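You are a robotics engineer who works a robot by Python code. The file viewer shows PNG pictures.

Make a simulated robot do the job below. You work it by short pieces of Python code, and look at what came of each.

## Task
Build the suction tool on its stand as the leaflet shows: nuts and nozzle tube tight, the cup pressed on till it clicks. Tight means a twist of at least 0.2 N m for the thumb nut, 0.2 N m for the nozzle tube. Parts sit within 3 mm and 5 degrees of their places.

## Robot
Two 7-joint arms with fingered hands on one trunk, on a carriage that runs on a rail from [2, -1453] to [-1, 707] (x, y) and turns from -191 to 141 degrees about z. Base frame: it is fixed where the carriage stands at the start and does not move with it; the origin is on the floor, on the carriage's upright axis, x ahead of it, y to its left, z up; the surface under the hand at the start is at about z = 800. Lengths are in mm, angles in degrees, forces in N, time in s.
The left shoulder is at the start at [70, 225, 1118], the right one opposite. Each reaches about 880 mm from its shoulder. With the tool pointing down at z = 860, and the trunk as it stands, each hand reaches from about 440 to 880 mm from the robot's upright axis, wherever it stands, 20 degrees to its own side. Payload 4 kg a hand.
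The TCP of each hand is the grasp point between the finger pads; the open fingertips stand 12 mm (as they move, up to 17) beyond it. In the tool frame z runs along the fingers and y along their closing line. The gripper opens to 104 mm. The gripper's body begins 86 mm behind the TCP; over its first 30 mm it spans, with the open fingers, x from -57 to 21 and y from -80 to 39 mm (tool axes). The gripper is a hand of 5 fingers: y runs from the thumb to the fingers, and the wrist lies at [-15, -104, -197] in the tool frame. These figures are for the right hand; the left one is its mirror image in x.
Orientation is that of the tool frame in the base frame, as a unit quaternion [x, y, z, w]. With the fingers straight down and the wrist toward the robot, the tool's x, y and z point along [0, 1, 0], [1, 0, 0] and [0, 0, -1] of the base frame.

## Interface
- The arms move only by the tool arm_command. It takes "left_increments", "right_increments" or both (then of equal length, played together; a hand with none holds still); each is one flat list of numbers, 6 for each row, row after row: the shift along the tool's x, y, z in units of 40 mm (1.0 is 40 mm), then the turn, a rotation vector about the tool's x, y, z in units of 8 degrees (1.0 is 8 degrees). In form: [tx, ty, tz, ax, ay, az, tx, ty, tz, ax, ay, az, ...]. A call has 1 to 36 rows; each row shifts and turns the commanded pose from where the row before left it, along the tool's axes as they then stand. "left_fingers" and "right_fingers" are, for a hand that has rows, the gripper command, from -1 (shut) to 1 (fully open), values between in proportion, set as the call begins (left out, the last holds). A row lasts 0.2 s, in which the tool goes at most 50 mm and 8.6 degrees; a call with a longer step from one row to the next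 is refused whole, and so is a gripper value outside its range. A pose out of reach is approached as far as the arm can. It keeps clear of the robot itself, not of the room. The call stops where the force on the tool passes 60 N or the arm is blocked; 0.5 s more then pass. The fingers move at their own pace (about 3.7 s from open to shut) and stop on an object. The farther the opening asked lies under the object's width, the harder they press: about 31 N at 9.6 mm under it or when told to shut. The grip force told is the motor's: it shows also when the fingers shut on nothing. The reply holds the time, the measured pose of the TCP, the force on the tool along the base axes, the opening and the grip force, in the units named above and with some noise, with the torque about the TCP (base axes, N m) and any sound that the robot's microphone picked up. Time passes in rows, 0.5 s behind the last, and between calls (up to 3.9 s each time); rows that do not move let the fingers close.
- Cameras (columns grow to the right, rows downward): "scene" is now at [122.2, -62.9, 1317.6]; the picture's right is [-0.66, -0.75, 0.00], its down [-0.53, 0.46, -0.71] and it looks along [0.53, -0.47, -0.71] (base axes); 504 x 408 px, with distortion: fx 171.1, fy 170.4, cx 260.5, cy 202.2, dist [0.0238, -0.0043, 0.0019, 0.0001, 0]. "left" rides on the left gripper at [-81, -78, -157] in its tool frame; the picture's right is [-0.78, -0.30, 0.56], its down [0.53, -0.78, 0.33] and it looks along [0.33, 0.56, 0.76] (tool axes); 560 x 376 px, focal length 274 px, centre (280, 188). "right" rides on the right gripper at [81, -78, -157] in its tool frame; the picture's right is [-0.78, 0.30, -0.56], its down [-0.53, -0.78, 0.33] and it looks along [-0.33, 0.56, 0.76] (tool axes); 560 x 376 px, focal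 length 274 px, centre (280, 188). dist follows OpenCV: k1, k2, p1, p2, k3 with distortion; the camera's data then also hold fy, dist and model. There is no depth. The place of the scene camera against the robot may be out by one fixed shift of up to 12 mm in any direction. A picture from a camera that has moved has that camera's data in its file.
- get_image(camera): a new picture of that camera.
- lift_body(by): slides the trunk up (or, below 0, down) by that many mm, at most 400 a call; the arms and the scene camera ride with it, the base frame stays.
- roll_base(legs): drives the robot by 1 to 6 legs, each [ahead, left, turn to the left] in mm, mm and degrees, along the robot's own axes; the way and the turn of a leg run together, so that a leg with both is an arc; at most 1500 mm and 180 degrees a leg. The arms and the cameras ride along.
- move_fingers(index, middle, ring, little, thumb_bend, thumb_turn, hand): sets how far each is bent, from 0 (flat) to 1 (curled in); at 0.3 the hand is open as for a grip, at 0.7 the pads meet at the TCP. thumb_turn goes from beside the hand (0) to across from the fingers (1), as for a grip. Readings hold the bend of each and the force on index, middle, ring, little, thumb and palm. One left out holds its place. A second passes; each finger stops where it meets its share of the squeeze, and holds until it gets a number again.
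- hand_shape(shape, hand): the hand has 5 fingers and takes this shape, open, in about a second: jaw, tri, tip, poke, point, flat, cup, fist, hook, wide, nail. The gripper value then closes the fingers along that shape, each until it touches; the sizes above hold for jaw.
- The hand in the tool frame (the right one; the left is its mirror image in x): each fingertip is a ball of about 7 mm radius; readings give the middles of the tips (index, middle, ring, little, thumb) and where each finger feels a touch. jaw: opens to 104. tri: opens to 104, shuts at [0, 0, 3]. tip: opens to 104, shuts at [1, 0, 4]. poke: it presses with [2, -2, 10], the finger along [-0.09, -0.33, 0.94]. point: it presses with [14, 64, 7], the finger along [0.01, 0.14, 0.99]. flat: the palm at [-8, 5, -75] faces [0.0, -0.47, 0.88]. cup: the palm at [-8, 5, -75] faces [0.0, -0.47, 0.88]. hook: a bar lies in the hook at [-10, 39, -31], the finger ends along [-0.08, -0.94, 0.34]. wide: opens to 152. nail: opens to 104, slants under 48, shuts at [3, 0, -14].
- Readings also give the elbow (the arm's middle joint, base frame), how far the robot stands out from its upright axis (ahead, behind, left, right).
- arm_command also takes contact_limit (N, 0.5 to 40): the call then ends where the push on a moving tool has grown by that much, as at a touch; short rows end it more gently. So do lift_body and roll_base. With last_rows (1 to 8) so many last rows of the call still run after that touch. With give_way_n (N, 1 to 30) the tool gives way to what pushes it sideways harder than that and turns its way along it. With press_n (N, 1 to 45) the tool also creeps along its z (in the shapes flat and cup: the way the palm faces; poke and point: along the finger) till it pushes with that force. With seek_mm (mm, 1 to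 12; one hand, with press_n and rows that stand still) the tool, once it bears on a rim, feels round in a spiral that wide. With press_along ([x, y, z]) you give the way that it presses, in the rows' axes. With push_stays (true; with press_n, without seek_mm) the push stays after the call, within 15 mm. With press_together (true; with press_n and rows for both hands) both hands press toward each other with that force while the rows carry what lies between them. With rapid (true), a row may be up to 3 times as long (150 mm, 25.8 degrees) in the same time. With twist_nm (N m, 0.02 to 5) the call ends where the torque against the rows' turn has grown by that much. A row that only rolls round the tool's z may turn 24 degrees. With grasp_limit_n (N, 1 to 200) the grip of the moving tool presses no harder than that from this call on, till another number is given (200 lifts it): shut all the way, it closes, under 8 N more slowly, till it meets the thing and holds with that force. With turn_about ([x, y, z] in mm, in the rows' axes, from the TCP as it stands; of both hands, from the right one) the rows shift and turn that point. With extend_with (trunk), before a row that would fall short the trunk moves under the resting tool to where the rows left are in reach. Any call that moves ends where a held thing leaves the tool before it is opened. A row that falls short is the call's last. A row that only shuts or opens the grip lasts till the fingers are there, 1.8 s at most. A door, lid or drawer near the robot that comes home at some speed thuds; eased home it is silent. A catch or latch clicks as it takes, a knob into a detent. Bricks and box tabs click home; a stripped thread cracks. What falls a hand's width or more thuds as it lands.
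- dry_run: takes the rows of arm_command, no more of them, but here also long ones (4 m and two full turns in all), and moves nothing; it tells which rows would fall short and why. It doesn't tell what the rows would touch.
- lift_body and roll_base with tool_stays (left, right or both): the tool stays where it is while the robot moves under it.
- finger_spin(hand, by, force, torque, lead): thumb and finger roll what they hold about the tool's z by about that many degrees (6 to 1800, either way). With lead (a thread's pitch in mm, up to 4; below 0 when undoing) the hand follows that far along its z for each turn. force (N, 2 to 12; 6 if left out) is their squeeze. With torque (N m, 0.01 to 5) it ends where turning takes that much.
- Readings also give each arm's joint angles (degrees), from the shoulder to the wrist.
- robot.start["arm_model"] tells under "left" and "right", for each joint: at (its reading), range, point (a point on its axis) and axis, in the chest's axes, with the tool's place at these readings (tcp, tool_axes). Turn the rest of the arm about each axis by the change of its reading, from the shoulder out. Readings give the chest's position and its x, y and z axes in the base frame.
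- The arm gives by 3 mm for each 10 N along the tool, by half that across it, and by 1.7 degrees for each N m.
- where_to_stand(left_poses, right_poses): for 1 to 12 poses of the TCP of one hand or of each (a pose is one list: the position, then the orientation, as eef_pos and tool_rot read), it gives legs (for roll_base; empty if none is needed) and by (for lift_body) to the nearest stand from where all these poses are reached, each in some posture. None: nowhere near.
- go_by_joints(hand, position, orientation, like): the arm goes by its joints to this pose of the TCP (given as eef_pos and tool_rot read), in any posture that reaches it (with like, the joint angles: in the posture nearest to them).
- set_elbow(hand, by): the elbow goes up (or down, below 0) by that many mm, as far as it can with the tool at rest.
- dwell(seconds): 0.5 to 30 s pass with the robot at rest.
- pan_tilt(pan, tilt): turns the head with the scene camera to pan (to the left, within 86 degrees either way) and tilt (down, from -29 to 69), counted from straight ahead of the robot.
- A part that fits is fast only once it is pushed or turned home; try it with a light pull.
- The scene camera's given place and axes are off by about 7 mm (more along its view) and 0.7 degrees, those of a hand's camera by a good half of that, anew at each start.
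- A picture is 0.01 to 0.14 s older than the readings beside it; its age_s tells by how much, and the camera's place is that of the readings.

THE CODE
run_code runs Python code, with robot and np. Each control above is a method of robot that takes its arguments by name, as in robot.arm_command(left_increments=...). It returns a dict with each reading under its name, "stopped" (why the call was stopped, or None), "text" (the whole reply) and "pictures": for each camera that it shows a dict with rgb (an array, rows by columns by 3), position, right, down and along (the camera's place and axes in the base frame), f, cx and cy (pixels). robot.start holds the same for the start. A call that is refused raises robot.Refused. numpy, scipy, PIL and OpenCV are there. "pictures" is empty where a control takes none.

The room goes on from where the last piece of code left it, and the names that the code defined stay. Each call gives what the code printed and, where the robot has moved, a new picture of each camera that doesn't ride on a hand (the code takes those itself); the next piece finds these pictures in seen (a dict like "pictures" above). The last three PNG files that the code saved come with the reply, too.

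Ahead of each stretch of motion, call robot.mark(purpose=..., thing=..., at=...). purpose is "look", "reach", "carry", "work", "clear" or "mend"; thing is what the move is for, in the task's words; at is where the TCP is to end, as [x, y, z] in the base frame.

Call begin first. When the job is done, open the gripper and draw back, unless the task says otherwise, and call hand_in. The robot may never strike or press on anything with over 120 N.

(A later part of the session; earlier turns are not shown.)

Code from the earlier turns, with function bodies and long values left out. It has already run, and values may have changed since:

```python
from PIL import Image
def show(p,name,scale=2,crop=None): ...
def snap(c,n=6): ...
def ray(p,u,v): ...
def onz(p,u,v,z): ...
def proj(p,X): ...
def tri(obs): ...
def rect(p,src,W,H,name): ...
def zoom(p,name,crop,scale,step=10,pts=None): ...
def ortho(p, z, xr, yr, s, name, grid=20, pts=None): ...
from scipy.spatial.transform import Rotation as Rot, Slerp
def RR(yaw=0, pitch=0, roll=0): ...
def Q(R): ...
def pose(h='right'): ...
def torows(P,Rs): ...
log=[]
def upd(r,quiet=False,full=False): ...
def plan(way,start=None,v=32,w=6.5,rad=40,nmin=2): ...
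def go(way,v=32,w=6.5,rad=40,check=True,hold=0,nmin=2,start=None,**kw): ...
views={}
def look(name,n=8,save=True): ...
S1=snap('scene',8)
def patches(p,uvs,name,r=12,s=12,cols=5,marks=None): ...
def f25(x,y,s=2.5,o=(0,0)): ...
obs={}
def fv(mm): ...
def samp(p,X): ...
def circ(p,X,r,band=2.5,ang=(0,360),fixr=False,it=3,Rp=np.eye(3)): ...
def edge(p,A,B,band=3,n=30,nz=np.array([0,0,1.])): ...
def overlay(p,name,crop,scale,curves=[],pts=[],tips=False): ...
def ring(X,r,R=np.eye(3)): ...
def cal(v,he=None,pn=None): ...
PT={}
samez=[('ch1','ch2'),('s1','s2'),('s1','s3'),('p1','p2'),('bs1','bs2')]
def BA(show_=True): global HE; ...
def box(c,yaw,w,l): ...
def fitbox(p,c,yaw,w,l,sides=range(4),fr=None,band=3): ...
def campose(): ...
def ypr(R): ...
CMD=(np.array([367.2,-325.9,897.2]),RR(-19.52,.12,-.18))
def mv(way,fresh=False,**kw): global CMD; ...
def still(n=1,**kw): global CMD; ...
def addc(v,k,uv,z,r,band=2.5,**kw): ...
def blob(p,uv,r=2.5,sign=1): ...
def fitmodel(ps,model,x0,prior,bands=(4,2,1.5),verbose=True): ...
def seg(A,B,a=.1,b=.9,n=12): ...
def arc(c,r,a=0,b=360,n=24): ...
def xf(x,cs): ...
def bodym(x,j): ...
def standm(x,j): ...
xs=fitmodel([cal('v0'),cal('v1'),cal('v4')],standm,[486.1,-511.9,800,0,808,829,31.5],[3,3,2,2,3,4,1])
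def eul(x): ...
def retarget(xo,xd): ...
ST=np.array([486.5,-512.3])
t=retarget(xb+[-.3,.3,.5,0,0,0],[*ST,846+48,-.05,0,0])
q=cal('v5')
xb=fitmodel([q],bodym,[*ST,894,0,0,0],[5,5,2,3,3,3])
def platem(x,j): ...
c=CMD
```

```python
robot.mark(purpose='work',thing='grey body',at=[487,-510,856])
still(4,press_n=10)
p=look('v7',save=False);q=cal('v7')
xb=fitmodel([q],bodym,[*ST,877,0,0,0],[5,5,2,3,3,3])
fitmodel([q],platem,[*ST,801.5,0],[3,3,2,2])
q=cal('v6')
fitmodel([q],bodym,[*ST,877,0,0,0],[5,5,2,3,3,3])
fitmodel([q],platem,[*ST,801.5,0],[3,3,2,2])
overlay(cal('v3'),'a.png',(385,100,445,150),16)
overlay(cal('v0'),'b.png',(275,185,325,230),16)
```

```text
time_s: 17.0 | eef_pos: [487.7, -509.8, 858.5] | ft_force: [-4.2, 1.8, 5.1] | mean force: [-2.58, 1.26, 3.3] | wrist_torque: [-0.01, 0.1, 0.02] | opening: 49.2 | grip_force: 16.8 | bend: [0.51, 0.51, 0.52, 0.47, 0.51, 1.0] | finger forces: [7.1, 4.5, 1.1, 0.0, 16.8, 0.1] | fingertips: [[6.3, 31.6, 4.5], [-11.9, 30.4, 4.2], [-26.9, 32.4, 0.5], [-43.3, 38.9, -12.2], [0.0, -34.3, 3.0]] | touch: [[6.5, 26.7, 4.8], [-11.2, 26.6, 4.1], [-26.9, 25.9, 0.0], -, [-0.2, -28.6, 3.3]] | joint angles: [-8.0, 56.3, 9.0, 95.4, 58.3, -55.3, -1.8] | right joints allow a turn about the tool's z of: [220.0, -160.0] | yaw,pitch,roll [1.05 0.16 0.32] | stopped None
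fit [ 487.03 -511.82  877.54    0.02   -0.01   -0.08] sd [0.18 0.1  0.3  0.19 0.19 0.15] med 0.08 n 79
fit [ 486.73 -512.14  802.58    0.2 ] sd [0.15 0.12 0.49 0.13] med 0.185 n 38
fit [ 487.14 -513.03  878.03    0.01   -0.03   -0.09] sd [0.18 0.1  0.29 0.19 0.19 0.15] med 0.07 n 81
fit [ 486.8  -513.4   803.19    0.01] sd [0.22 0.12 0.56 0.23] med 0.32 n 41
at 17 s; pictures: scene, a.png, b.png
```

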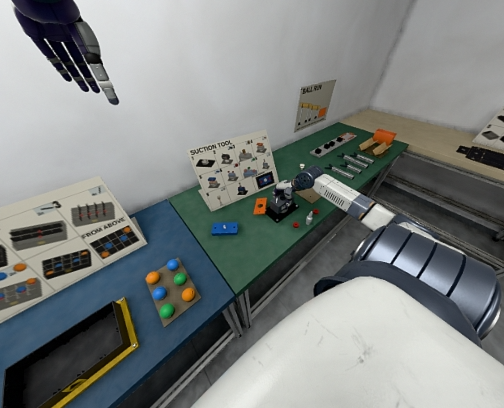

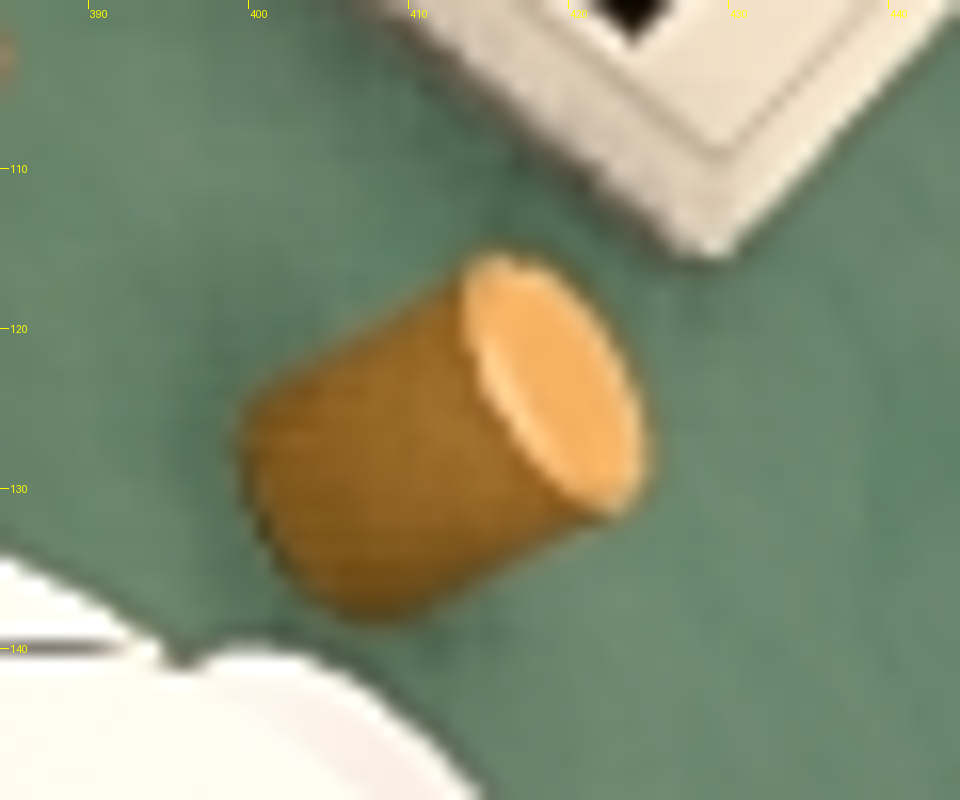

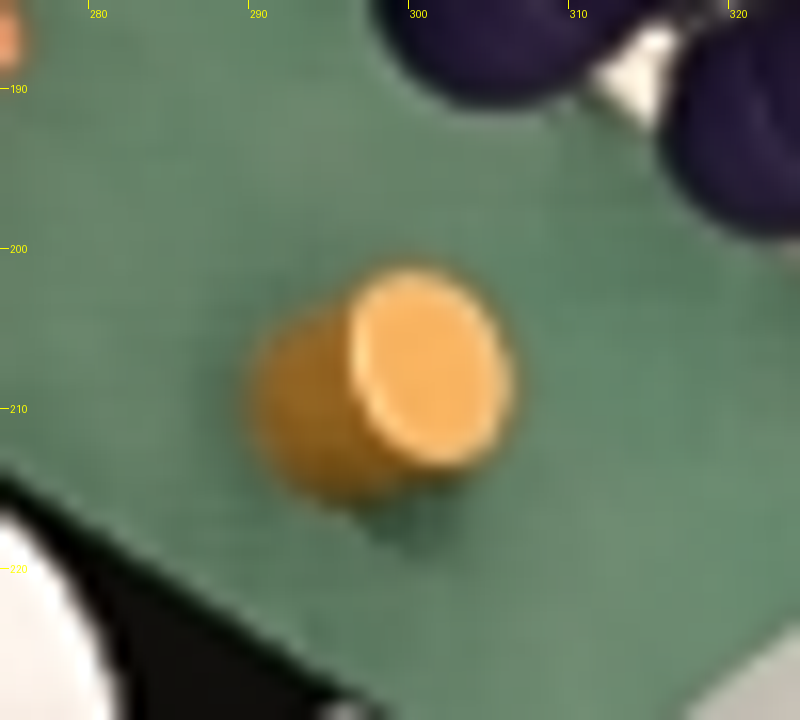

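```python
obs['v3']['ft']=(419.2,123.5);obs['v0']['ft']=(301.5,207.4)
print(tri([(cal(v),*obs[v]['ft']) for v in ['v0','v3']]))
def azim(p,c): d=p['position'][:2]-np.array(c[:2]);return np.degrees(np.arctan2(d[1],d[0]))
ps=[cal('v0'),cal('v3')]
def cylm(x,j):
    a=azim(ps[j],x);return [arc(x[:3],x[4]),arc([x[0],x[1],x[3]],x[4],a-80,a+80,14)]
X=tri([(cal(v),*obs[v]['ft']) for v in ['v0','v3']])[0]
xf_=fitmodel(ps,cylm,[*X,801,12.3],[3,3,3,2,1],bands=(2.5,1.5))
q=cal('v7')
overlay(q,'a.png',(260,200,330,270),14,[ring(xb[:3]-[0,0,d],13.5) for d in (0,14,18,22)])
ps=[cal(v) for v in ['v0','v2','v3','v6']]
def gasm(x,j):
    T=box([0,0,0],0,x[6],x[7]);B=box([0,0,-x[8]],0,x[6],x[7])
    cs=[seg(T[0],T[1]),seg(T[1],T[2]),seg(B[3],B[4]),arc([0,0,0],x[9],0,360,30)]
    if j!=1: cs.append(seg(T[3],T[2],.05,.45 if j==3 else .9))
    return xf(x,cs)
xg=fitmodel(ps,gasm,[566.8,-443.8,811,41.3,13,0,54,108,2,13.5],[2,2,2,2,5,3,3,3,1,1],bands=(4,2.5,1.5))
overlay(ps[3],'b.png',(135,100,290,185),9,gasm(xg,3)+xf(xg,[ring([0,s*41,0],3.5) for s in(-1,1)]))
overlay(ps[2],'c.png',(300,65,400,145),12,gasm(xg,2)+xf(xg,[ring([0,s*41,0],3.5) for s in(-1,1)]))
print(xf(xg,[box([0,0,-xg[8]],0,xg[6],xg[7])]))
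```

```text
(array([ 574. , -569.6,  825.4]), [0.0, 0.0])
fit [ 574.   -569.7   825.22  801.73   13.04] sd [0.41 0.49 0.35 0.5  0.19] med 0.165 n 81
fit [ 568.53 -445.06  809.74   40.63   15.42   -1.03   57.02  109.12    2.38   14.  ] sd [0.18 0.12 0.2  0.25 0.38 0.26 0.35 0.46 0.32 0.1 ] med 0.165 n 308
[array([[ 553.21223557, -386.36949464,  798.92970352],
       [ 624.65598639, -468.83452798,  800.81269025],
       [ 582.94046173, -504.6287118 ,  815.97211059],
       [ 511.49671091, -422.16367845,  814.08912386],
       [ 553.21223557, -386.36949464,  798.92970352]])]
at 17 s; pictures: a.png, b.png, c.png
```

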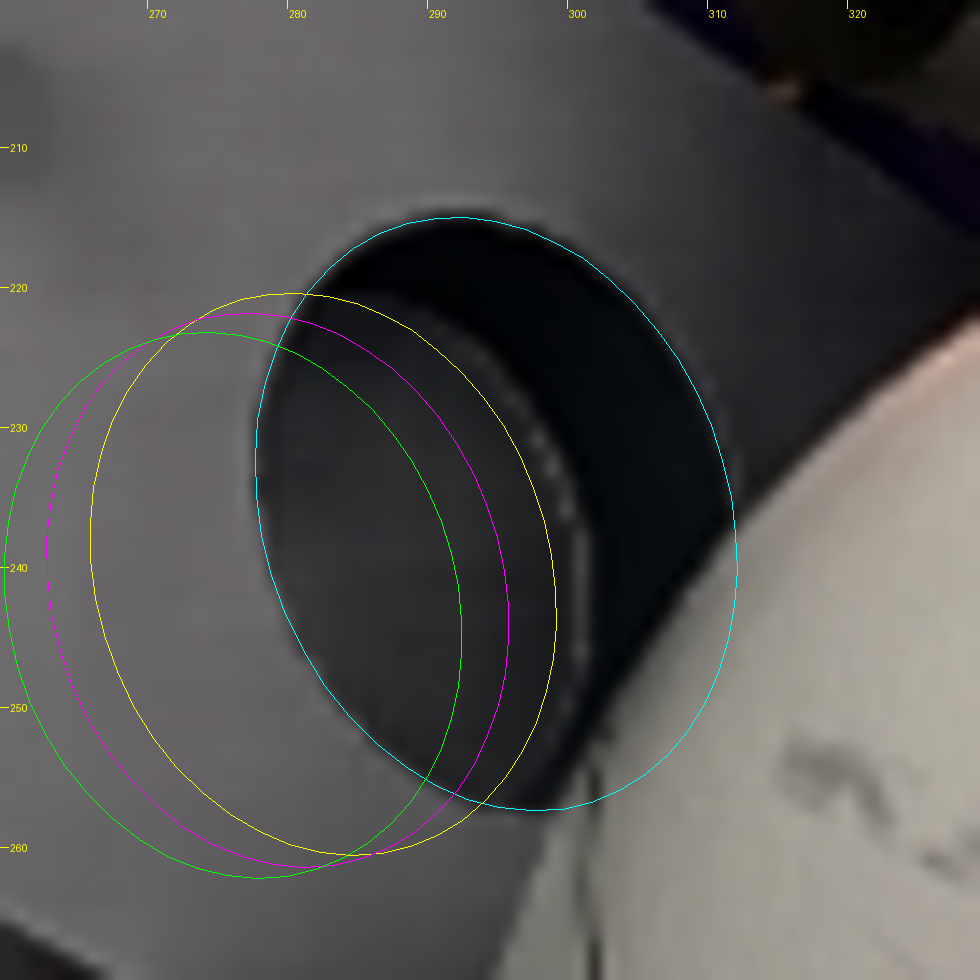

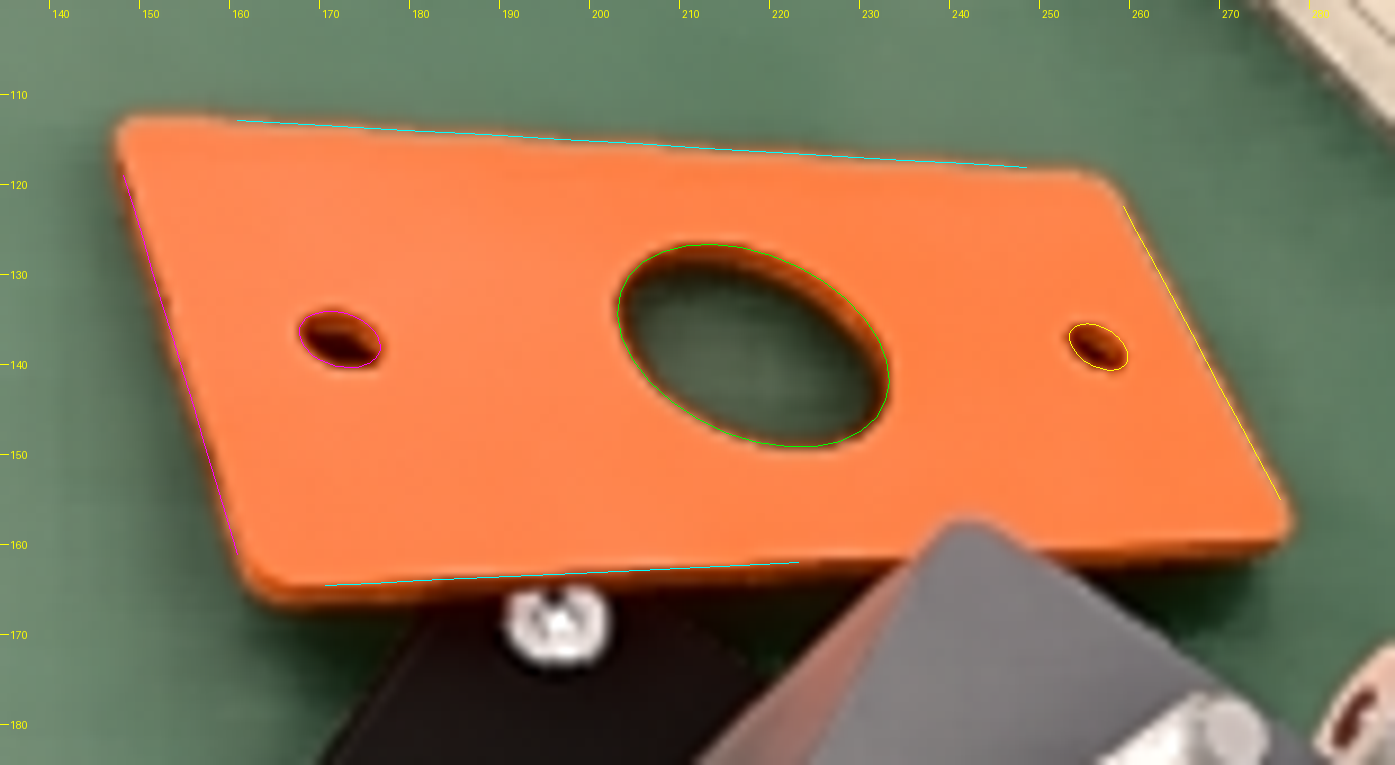

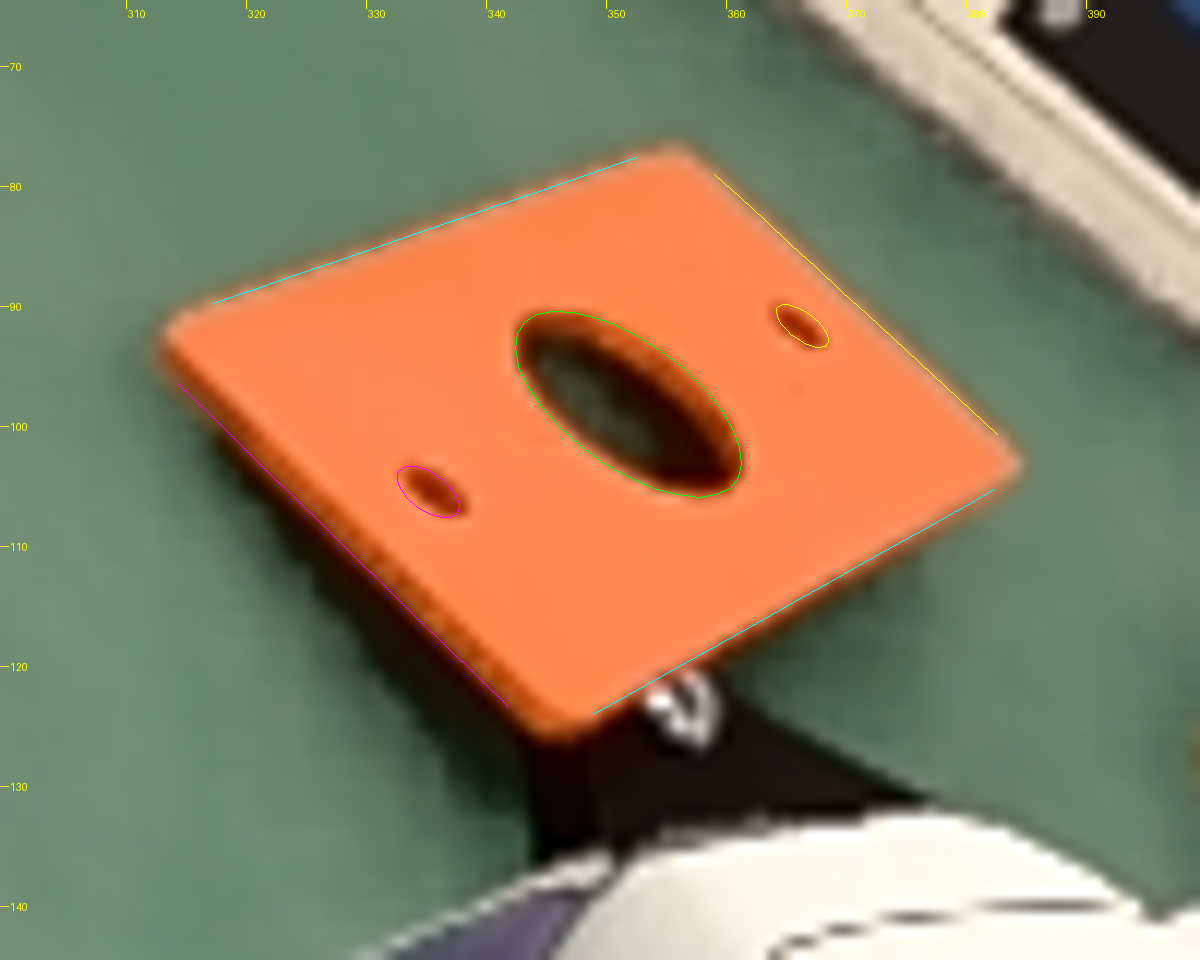

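```python
robot.mark(purpose='clear',thing='grey body',at=[487,-510,930])
still(1,right_fingers=fv(72))
p=look('v8',save=False);q=cal('v8')
fitmodel([q],bodym,[*ST,877,0,0,0],[5,5,2,3,3,3]);fitmodel([q],platem,[*ST,801.5,0],[3,3,2,2])
robot.mark(purpose='reach',thing='filter',at=[574,-570,880])
mv([([487.5,-510.5,940],RR(1)),([570,-565,935],RR(25)),([574,-570,885],RR(30))],v=28,rad=25)
upd(robot.hand_shape(shape='tri',hand='right'))
p=look('v9')
```

```text
time_s: 20.0 | eef_pos: [486.5, -510.4, 858.6] | ft_force: [0.6, -0.7, 0.5] | mean force: [-0.5, -0.1, -0.7] | wrist_torque: [-0.01, 0.04, -0.02] | opening: 73.2 | grip_force: 0.1 | bend: [0.42, 0.43, 0.42, 0.44, 0.41, 0.99] | finger forces: [0.0, 0.0, 0.0, 0.0, 0.1, 0.0] | fingertips: [[6.2, 42.2, 4.6], [-11.4, 42.9, 3.8], [-26.4, 43.0, 0.3], [-42.3, 42.7, -12.6], [-0.3, -44.2, 1.8]] | joint angles: [-8.6, 56.4, 9.5, 95.9, 58.3, -55.4, -1.5] | right joints allow a turn about the tool's z of: [110.0, -160.0] | yaw,pitch,roll [0.97 0.25 0.4 ] | stopped None
fit [ 487.93 -510.59  876.47   -0.75   -0.07   -0.03] sd [0.17 0.09 0.28 0.18 0.19 0.15] med 0.065 n 81
fit [ 488.36 -510.79  801.21   -0.13] sd [0.14 0.11 0.42 0.13] med 0.135 n 39
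time_s: 22.7 | eef_pos: [576.1, -569.5, 877.5] | ft_force: [-1.1, -0.4, -0.2] | wrist_torque: [-0.01, 0.02, 0.0] | opening: 73.2 | grip_force: 0.0 | bend: [0.42, 0.43, 0.42, 0.44, 0.41, 0.99] | finger forces: [0.0, 0.0, 0.0, 0.0, 0.1, 0.0] | fingertips: [[6.2, 42.2, 4.6], [-11.4, 42.9, 3.8], [-26.4, 43.0, 0.3], [-42.3, 42.7, -12.6], [-0.3, -44.2, 1.8]] | joint angles: [35.1, 52.3, -10.4, 51.1, 79.3, -71.6, -59.1] | right joints allow a turn about the tool's z of: [170.0, -20.0] | yaw,pitch,roll [30.25 -0.03  0.51] | stopped None
   rows 11 err [ 2.1  0.5 -7.5]
time_s: 23.6 | eef_pos: [576.2, -569.6, 877.3] | ft_force: [0.6, -0.5, -0.5] | wrist_torque: [-0.03, 0.03, 0.02] | opening: 102.8 | grip_force: 0.2 | bend: [0.31, 0.31, 0.93, 0.92, 0.3, 0.97] | finger forces: [0.0, 0.0, 0.1, 0.0, 0.0, 0.0] | fingertips: [[8.9, 56.7, 2.7], [-7.6, 57.6, 3.5], [-25.0, -7.6, -51.6], [-35.9, -10.2, -56.9], [0.2, -59.1, 2.2]] | joint angles: [35.1, 52.2, -10.4, 51.1, 79.2, -71.5, -59.1] | yaw,pitch,roll [30.25  0.03  0.41] | stopped None
at 24 s; pictures: scene, v.png
```

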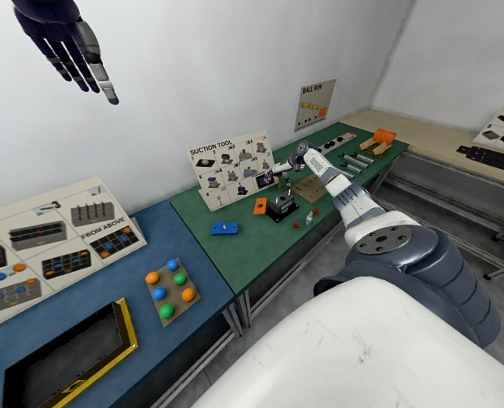

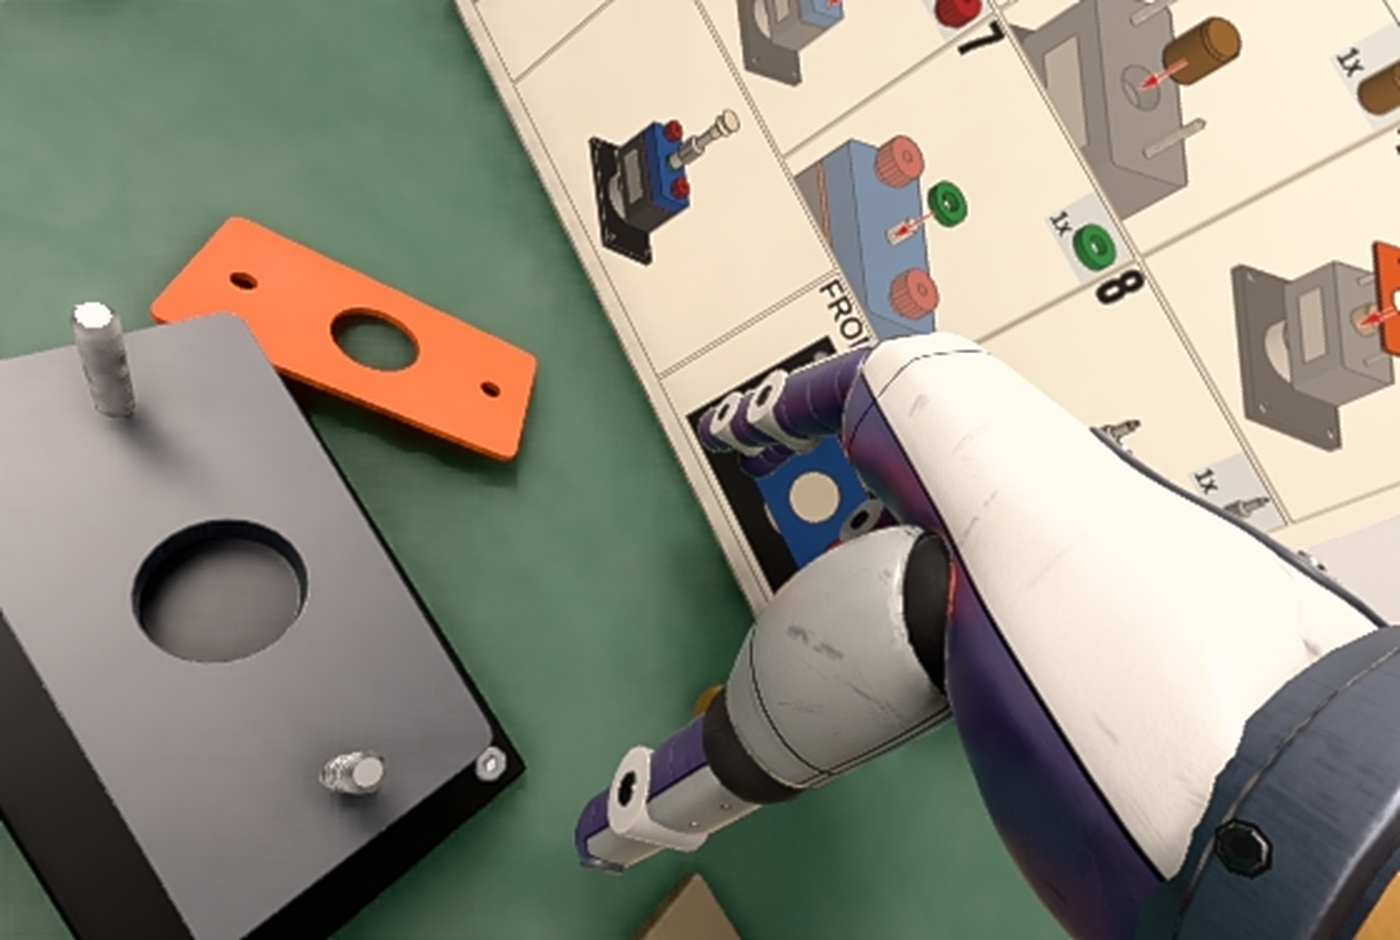

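```python
q=cal('v9');print(campose()[0],ypr(campose()[1]));print(log[-2]['text'])
overlay(q,'a.png',(0,60,360,376),4,[ring([574,-569.7,825.2],13),ring([574,-569.7,801],13),box([*ST,877.3],-.6,56,110),ring([*ST,877.3],13.5)]+gasm(xg,0),[PT['s2']],tips=True)
zoom(snap('scene'),'b.png',(230,140,340,240),10)
```

```text
[ 576.22737614 -570.14231447  878.55438256] [30.37  0.28  0.3 ]
time_s: 22.7
left_eef_pos: [620.0, -81.3, 1342.0]
left_tool_rot: [0.707, 0.707, 0.0, 0.001]
left_ft_force: [-0.5, 0.6, -0.4]
left_wrist_torque: [-0.03, 0.01, 0.02]
left_opening: 103.7
left_grip_force: 0.0
left_shape: jaw
left_bend: [0.3, 0.3, 0.3, 0.3, 0.3, 0.97]
left_finger forces: [0.0, 0.0, 0.0, 0.0, 0.1, 0.1]
left_fingertips: [[-6.0, 57.9, 3.1], [10.7, 59.5, 3.6], [27.7, 60.5, -0.1], [43.3, 57.2, -19.0], [0.0, -58.8, 1.4]]
left_joint angles: [121.7, -3.7, -84.9, 51.4, -97.5, 91.0, -125.2]
left_elbow: [358.0, 183.4, 1418.9]
right_eef_pos: [576.1, -569.5, 877.5]
right_tool_rot: [0.498, 0.867, 0.002, -0.004]
right_ft_force: [-1.1, -0.4, -0.2]
right_wrist_torque: [-0.01, 0.02, 0.0]
right_opening: 73.2
right_grip_force: 0.0
right_shape: jaw
right_bend: [0.42, 0.43, 0.42, 0.44, 0.41, 0.99]
right_finger forces: [0.0, 0.0, 0.0, 0.0, 0.1, 0.0]
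right_fingertips: [[6.2, 42.2, 4.6], [-11.4, 42.9, 3.8], [-26.4, 43.0, 0.3], [-42.3, 42.7, -12.6], [-0.3, -44.2, 1.8]]
right_joint angles: [35.1, 52.3, -10.4, 51.1, 79.3, -71.6, -59.1]
right_elbow: [205.4, -491.1, 1077.7]
right joints allow a turn about the tool's z of: [170.0, -20.0]
trunk travel left (down, up): [-733.0, 207.0]
robot x, y, heading: [-2.3, 2.1, 0.1]
stands out: [696.0, 228.0, 927.0, 1673.0]
chest position: [0.1, -1.4, 1237.8]
chest axes: [[1.0, 0.0, -0.0001], [0.0, 1.0, 0.0], [0.0001, 0.0, 1.0]]
head pan, tilt: [-41.1, 44.9]
at 24 s; pictures: a.png, b.png
```

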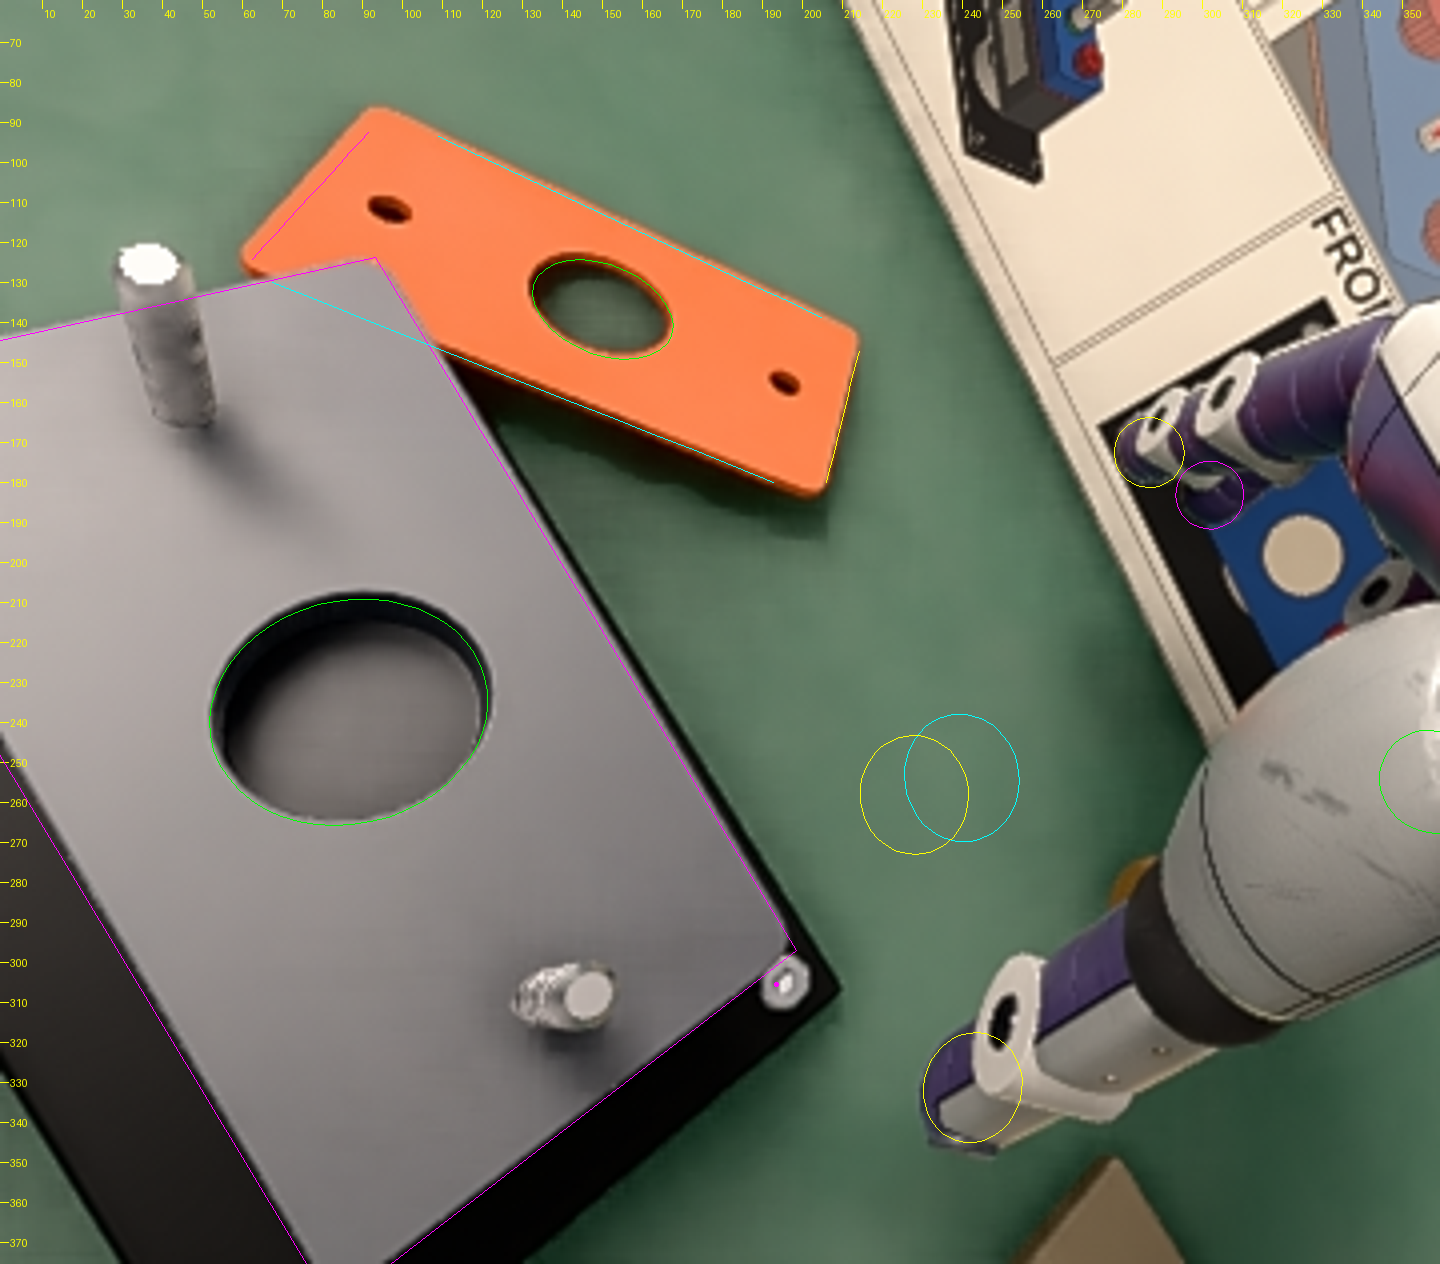

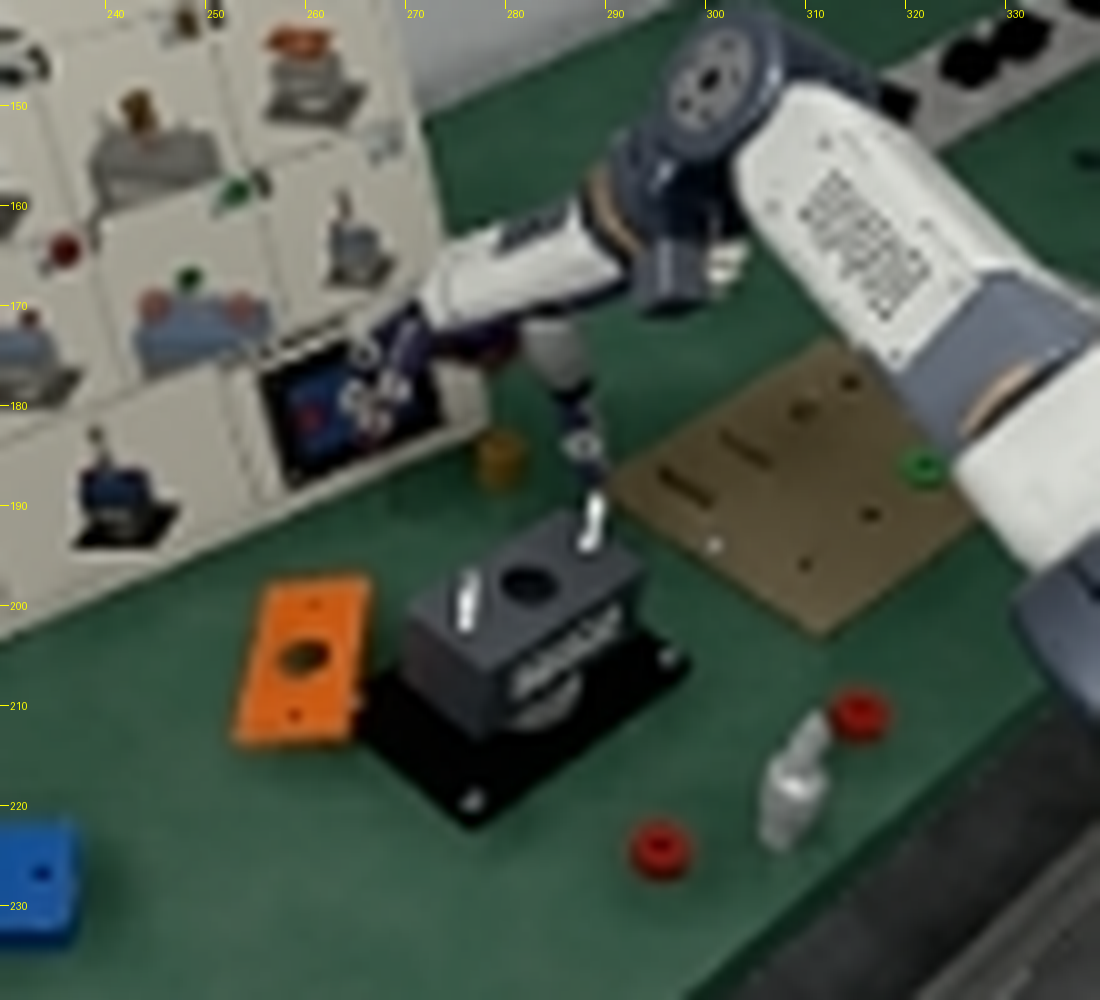

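```python
S2=snap('scene',10)
I=np.concatenate([S1['rgb'][130:260,180:400],S2['rgb'][130:260,180:400]],0);Image.fromarray(I).resize((1100,1300),Image.LANCZOS).save('a.png')
I=np.concatenate([views[v]['rgb'][170:230,290:360] for v in ['v4','v5','v6','v7','v8']],1);Image.fromarray(I).resize((1750,300),Image.LANCZOS).save('b.png')
print(onz(S2,279.3,186,812),onz(S2,259.9,205.2,810))
q=cal('v9');print(onz(q,278,283,801),onz(q,286,274,801))
```

```text
[ 623.49789248 -642.73571969  812.        ] [ 581.92428254 -459.71952752  810.        ]
[ 603.16335782 -617.68374327  801.        ] [ 616.15727328 -616.74620915  801.        ]
at 24 s; pictures: a.png, b.png
```

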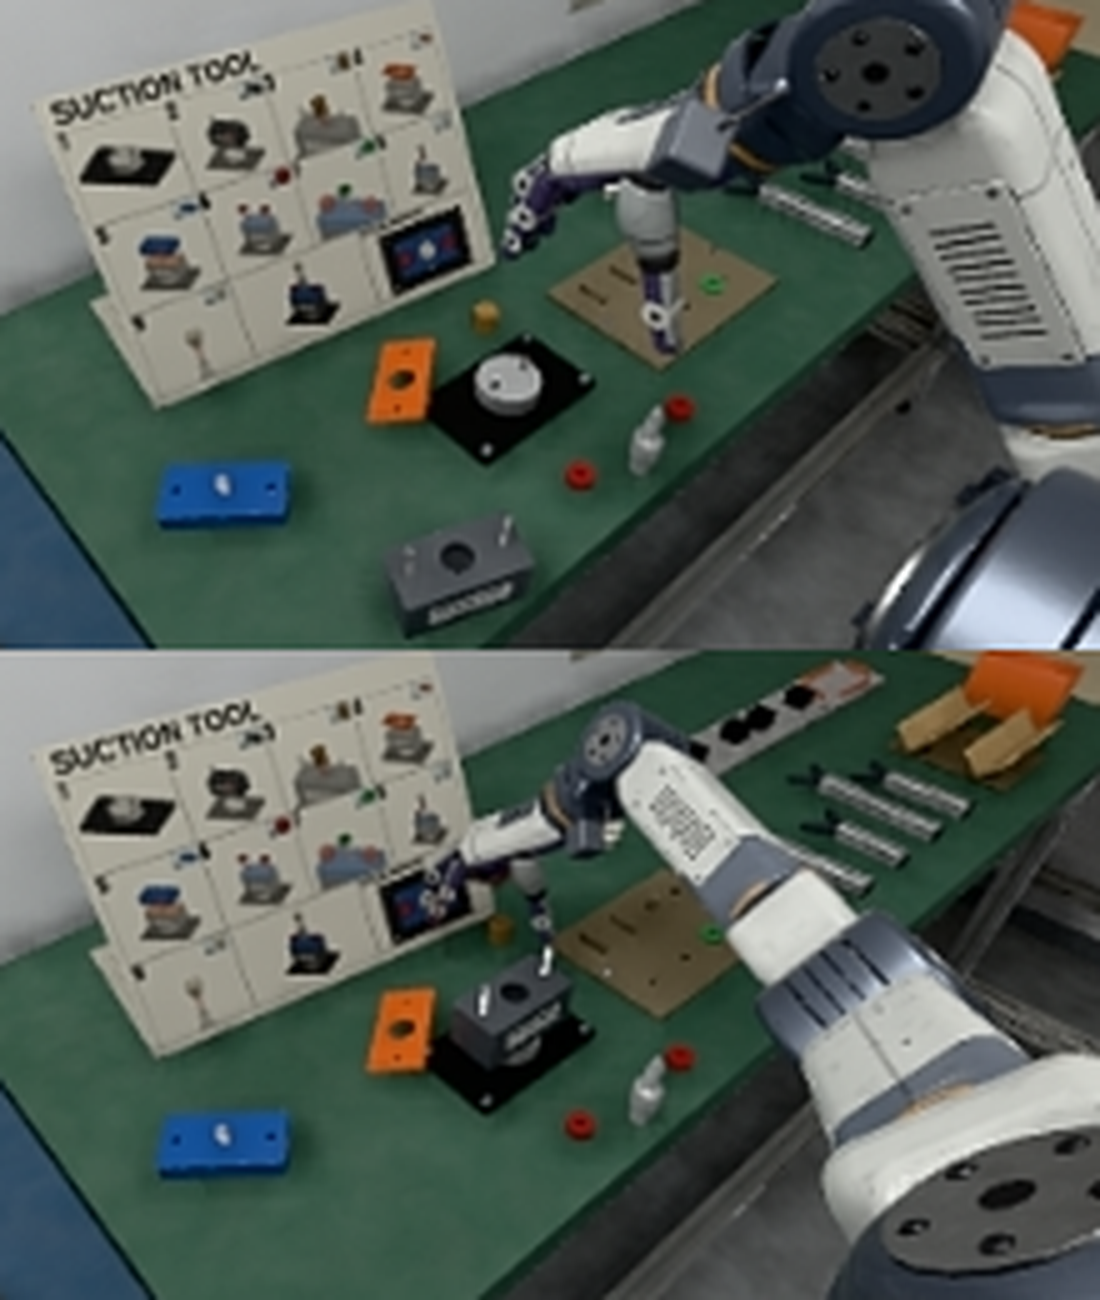

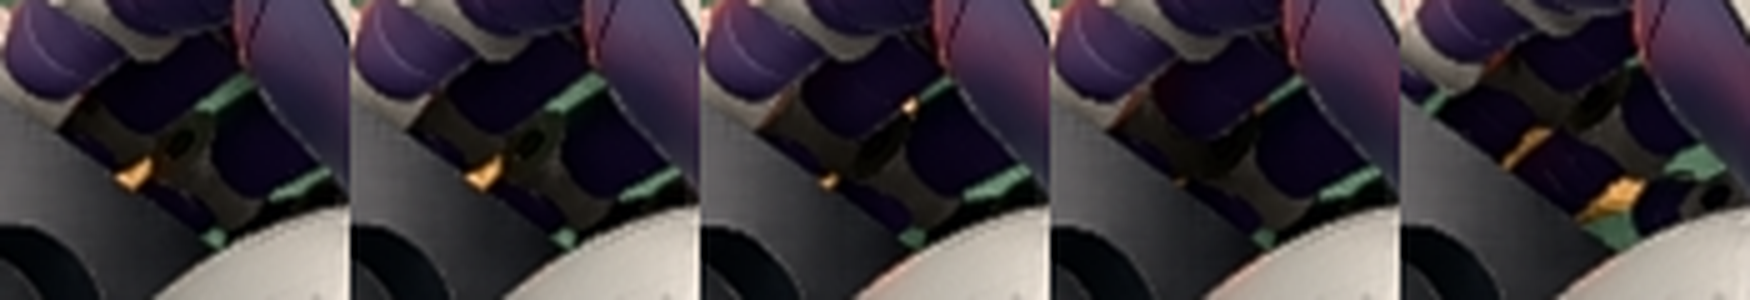

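```python
CMD=(np.array([576.2,-569.7,877.8]),RR(30.3,.1,.4))
robot.mark(purpose='reach',thing='filter',at=[610,-629,860])
mv([([608,-628,862],RR(-25))],right_fingers=fv(48))
p=look('v10')
```

```text
time_s: 26.1 | eef_pos: [609.0, -628.1, 861.6] | ft_force: [-0.3, -0.3, -0.3] | wrist_torque: [-0.03, 0.03, 0.03] | opening: 47.3 | grip_force: 0.1 | bend: [0.51, 0.52, 0.95, 0.96, 0.51, 1.0] | finger forces: [0.0, 0.0, 0.0, 0.0, 0.0, 0.0] | fingertips: [[8.6, 31.0, 3.8], [-7.7, 30.9, 4.7], [-25.7, -7.0, -54.9], [-37.2, -8.1, -62.0], [-0.1, -31.6, 3.3]] | joint angles: [33.2, 50.3, -12.5, 56.2, 43.6, -55.1, 8.3] | right joints allow a turn about the tool's z of: [80.0, -40.0] | yaw,pitch,roll [-25.07  -0.13   0.22] | stopped None
   rows 11 err [ 1.  -0.1 -0.4]
at 26 s; pictures: scene, v.png
```

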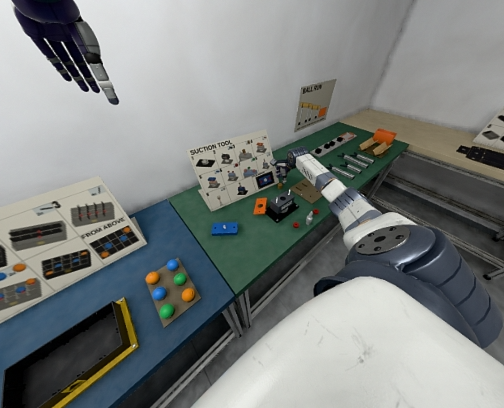

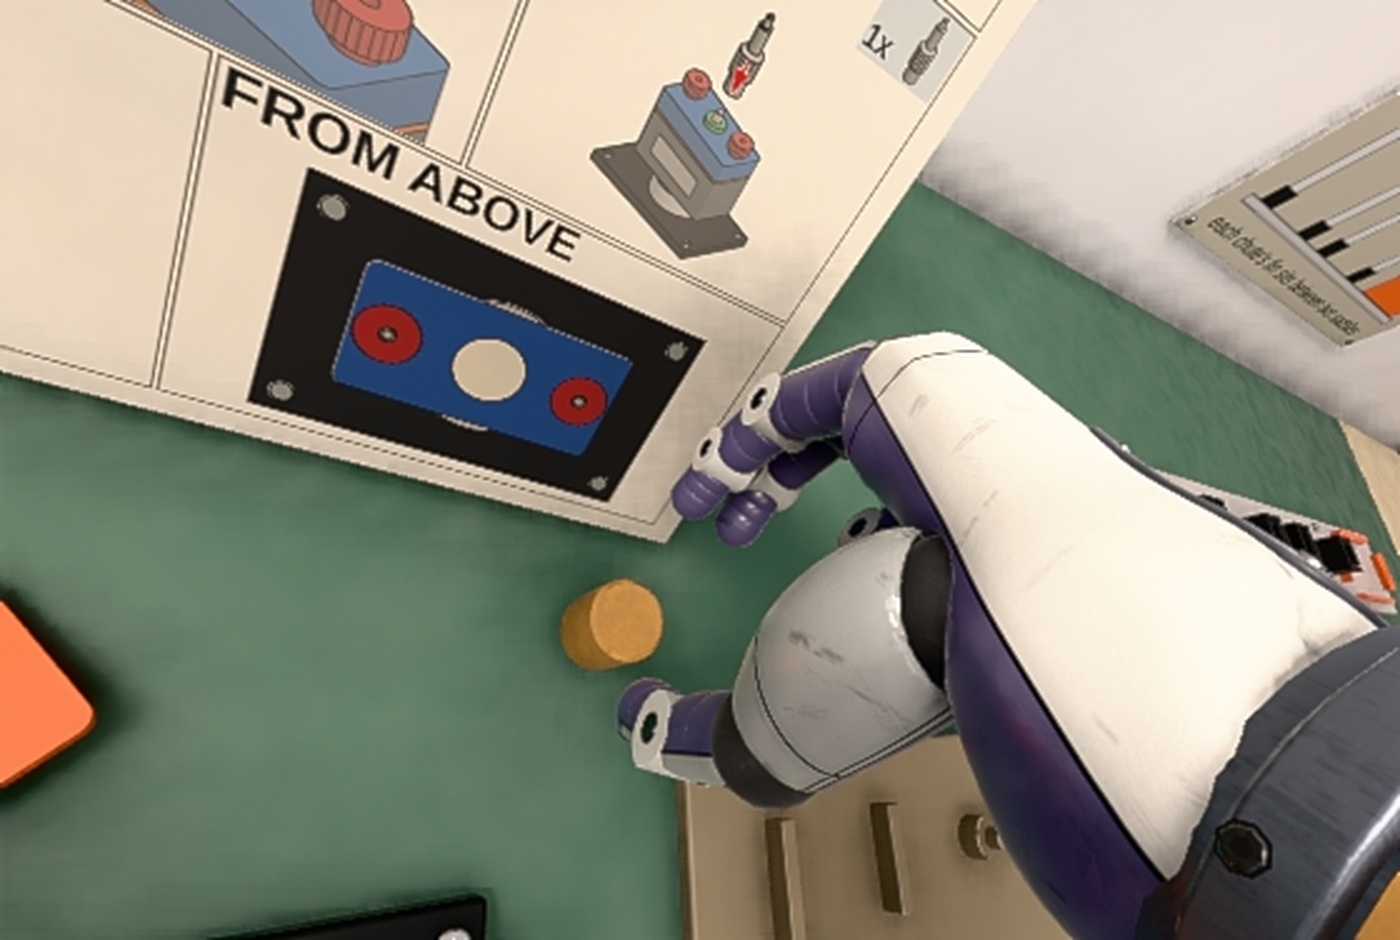

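```python
obs['v10']=dict(l1=f25(332,207),l2=f25(280.5,390),l3=f25(387,334),l4=f25(677,351),l5=f25(599,483),l6=f25(579,401))
for k in obs['v10']: obs['v10'][k]=blob(views['v10'],obs['v10'][k],dict(l1=7,l2=6,l4=5.5,l5=5,l3=2.5,l6=2.2)[k])
obs['v9']=dict(s2=f25(491,764),gh1=f25(243.5,281),gh2=f25(490.5,389))
obs['v6']=dict(gh1=f25(432.5,343.5),gh2=f25(642.5,346),s3=f25(345,645),s4=f25(754,844),s1=f25(493,421))
for k,uv in dict(l1=(883,206),l2=(793,297),l4=(1018,353),l3=(866,284)).items(): obs['v6'][k]=blob(views['v6'],f25(*uv),1.7 if k=='l3' else 3.5)
samez+= [('l1','l4'),('l2','l5'),('l3','l6')]
BA()
ps=[cal('v10')];X=onz(ps[0],*f25(626,621),825)
xf_=fitmodel(ps,cylm,[*X,801,12.7],[3,3,.5,.5,1],bands=(2.5,1.5))
print(ps[0]['tcp'],onz(ps[0],*f25(666,541),801))
```

```text
HE [-0.97  2.08  1.49 -0.1   0.21  0.18] [0.66 0.73 1.24 0.09 0.09 0.08] cost 32.9
v1 [-0.78 -0.52  0.05 -0.03  0.05 -0.04] max bs2 0.4
v0 [ 0.29 -0.09  0.23 -0.05 -0.08 -0.02] max s1 0.55
v2 [ 0.81  0.25  0.08  0.1  -0.01  0.08] max gh2 0.46
v0b [ 0.26 -0.06  0.23 -0.04 -0.07 -0.01] max s1 0.57
v3 [-0.35 -0.29 -1.2   0.04  0.1  -0.06] max gh2 0.3
v4 [ 0.11  0.14  0.43 -0.   -0.05  0.05] max s3 0.2
v10 [-0.04 -0.06  0.42  0.01 -0.02 -0.01] max l3 0.09
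v9 [-0.22 -0.02 -0.17 -0.01  0.01 -0.01] max gh2 0.17
v6 [-0.06  0.78 -0.62  0.03  0.01  0.02] max s4 0.4
bp [ 366.3 -324.6  848.8] [0.7 0.7 1.5]
bs1 [ 380.7 -286.3  880. ] [0.8 0.7 1.7]
bs2 [ 352.9 -363.   880. ] [0.8 0.9 1.7]
ch1 [ 588.1 -199.2  820.1] [1.  0.7 1.4]
ch2 [ 537.2 -263.   820.1] [0.8 0.7 1.4]
cs [ 561.6 -230.7  836.2] [3.  0.8 3.3]
ft [ 574.9 -569.4  825. ] [0.9 1.  1.4]
gc [ 565.7 -441.8  812.8] [2.2 1.6 2.9]
gh1 [ 540.7 -412.7  810.7] [0.6 0.7 1.3]
gh2 [ 594.5 -473.9  811. ] [0.6 0.7 1.3]
l1 [ 694.4 -528.   868.4] [0.8 0.6 1.4]
l2 [ 667.2 -524.3  821.1] [0.8 0.6 1.3]
l3 [ 678.1 -545.9  844.8] [0.8 0.7 1.4]
l4 [ 681.7 -623.   868.5] [0.9 0.7 1.4]
l5 [ 654.4 -619.4  821.1] [0.8 0.7 1.4]
l6 [ 670.4 -601.5  844.8] [0.8 0.7 1.4]
leaf [ 696.3 -238.8  806.7] [13.4  2.4 13.3]
p1 [ 484.4 -488.   845.9] [2.1 2.  3.8]
p2 [ 484.6 -528.1  845.9] [2.1 2.4 3.8]
s1 [ 526.8 -441.8  813.1] [0.8 0.7 1.5]
s2 [ 526.6 -581.4  813.1] [0.7 0.8 1.5]
s3 [ 446.8 -441.4  813.1] [0.6 0.7 1.5]
s4 [ 446.9 -582.2  813.1] [0.7 1.  1.5]
fit [ 608.09 -627.25  824.56  801.36   12.92] sd [0.2  0.49 0.93 0.95 0.13] med 0.13 n 43
[ 608.96089355 -628.1566603   862.02040742] [ 643.35952468 -657.43022192  801.        ]
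at 26 s; pictures: none, as the robot has not moved
```

```python
robot.mark(purpose='reach',thing='filter',at=[608,-627,824])
mv([([607.2,-627.1,824],RR(-25))],v=16,right_fingers=fv(38))
still(1,right_fingers=fv(14),grasp_limit_n=10)
p=look('v11')
```

```text
time_s: 27.4 | eef_pos: [606.6, -628.1, 823.9] | ft_force: [0.0, 0.1, 0.6] | wrist_torque: [0.03, 0.02, 0.0] | opening: 36.7 | grip_force: 0.1 | bend: [0.55, 0.56, 0.95, 0.96, 0.56, 1.0] | finger forces: [0.0, 0.1, 0.1, 0.0, 0.0, 0.0] | fingertips: [[8.8, 26.1, 3.7], [-9.3, 26.1, 3.9], [-25.7, -7.0, -54.9], [-36.1, -7.8, -61.3], [0.3, -26.4, 3.2]] | joint angles: [32.8, 47.7, -13.0, 51.0, 43.4, -50.1, 5.8] | right joints allow a turn about the tool's z of: [80.0, -30.0] | yaw,pitch,roll [-24.91  -0.03   0.16] | stopped None
   rows 5 err [-0.6 -1.  -0.1]
time_s: 28.7 | eef_pos: [606.7, -628.4, 824.3] | ft_force: [0.1, -1.6, -0.1] | mean force: [0.07, -0.06, 0.2] | wrist_torque: [-0.01, 0.03, 0.02] | opening: 21.6 | grip_force: 10.3 | bend: [0.62, 0.62, 0.99, 1.0, 0.62, 1.0] | finger forces: [4.3, 4.0, 0.0, 0.0, 8.0, 0.0] | fingertips: [[8.3, 17.5, 3.5], [-9.6, 18.1, 2.9], [-24.9, -7.7, -62.2], [-35.1, -7.6, -67.2], [0.2, -16.4, 1.9]] | touch: [[5.6, 13.5, 4.1], [-5.2, 14.5, 3.1], -, -, [0.8, -10.7, 2.8]] | joint angles: [32.7, 47.7, -13.0, 51.1, 43.4, -50.1, 5.9] | right joints allow a turn about the tool's z of: [80.0, -30.0] | yaw,pitch,roll [-24.91  -0.1    0.06] | stopped None
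at 29 s; pictures: scene, v.png
```

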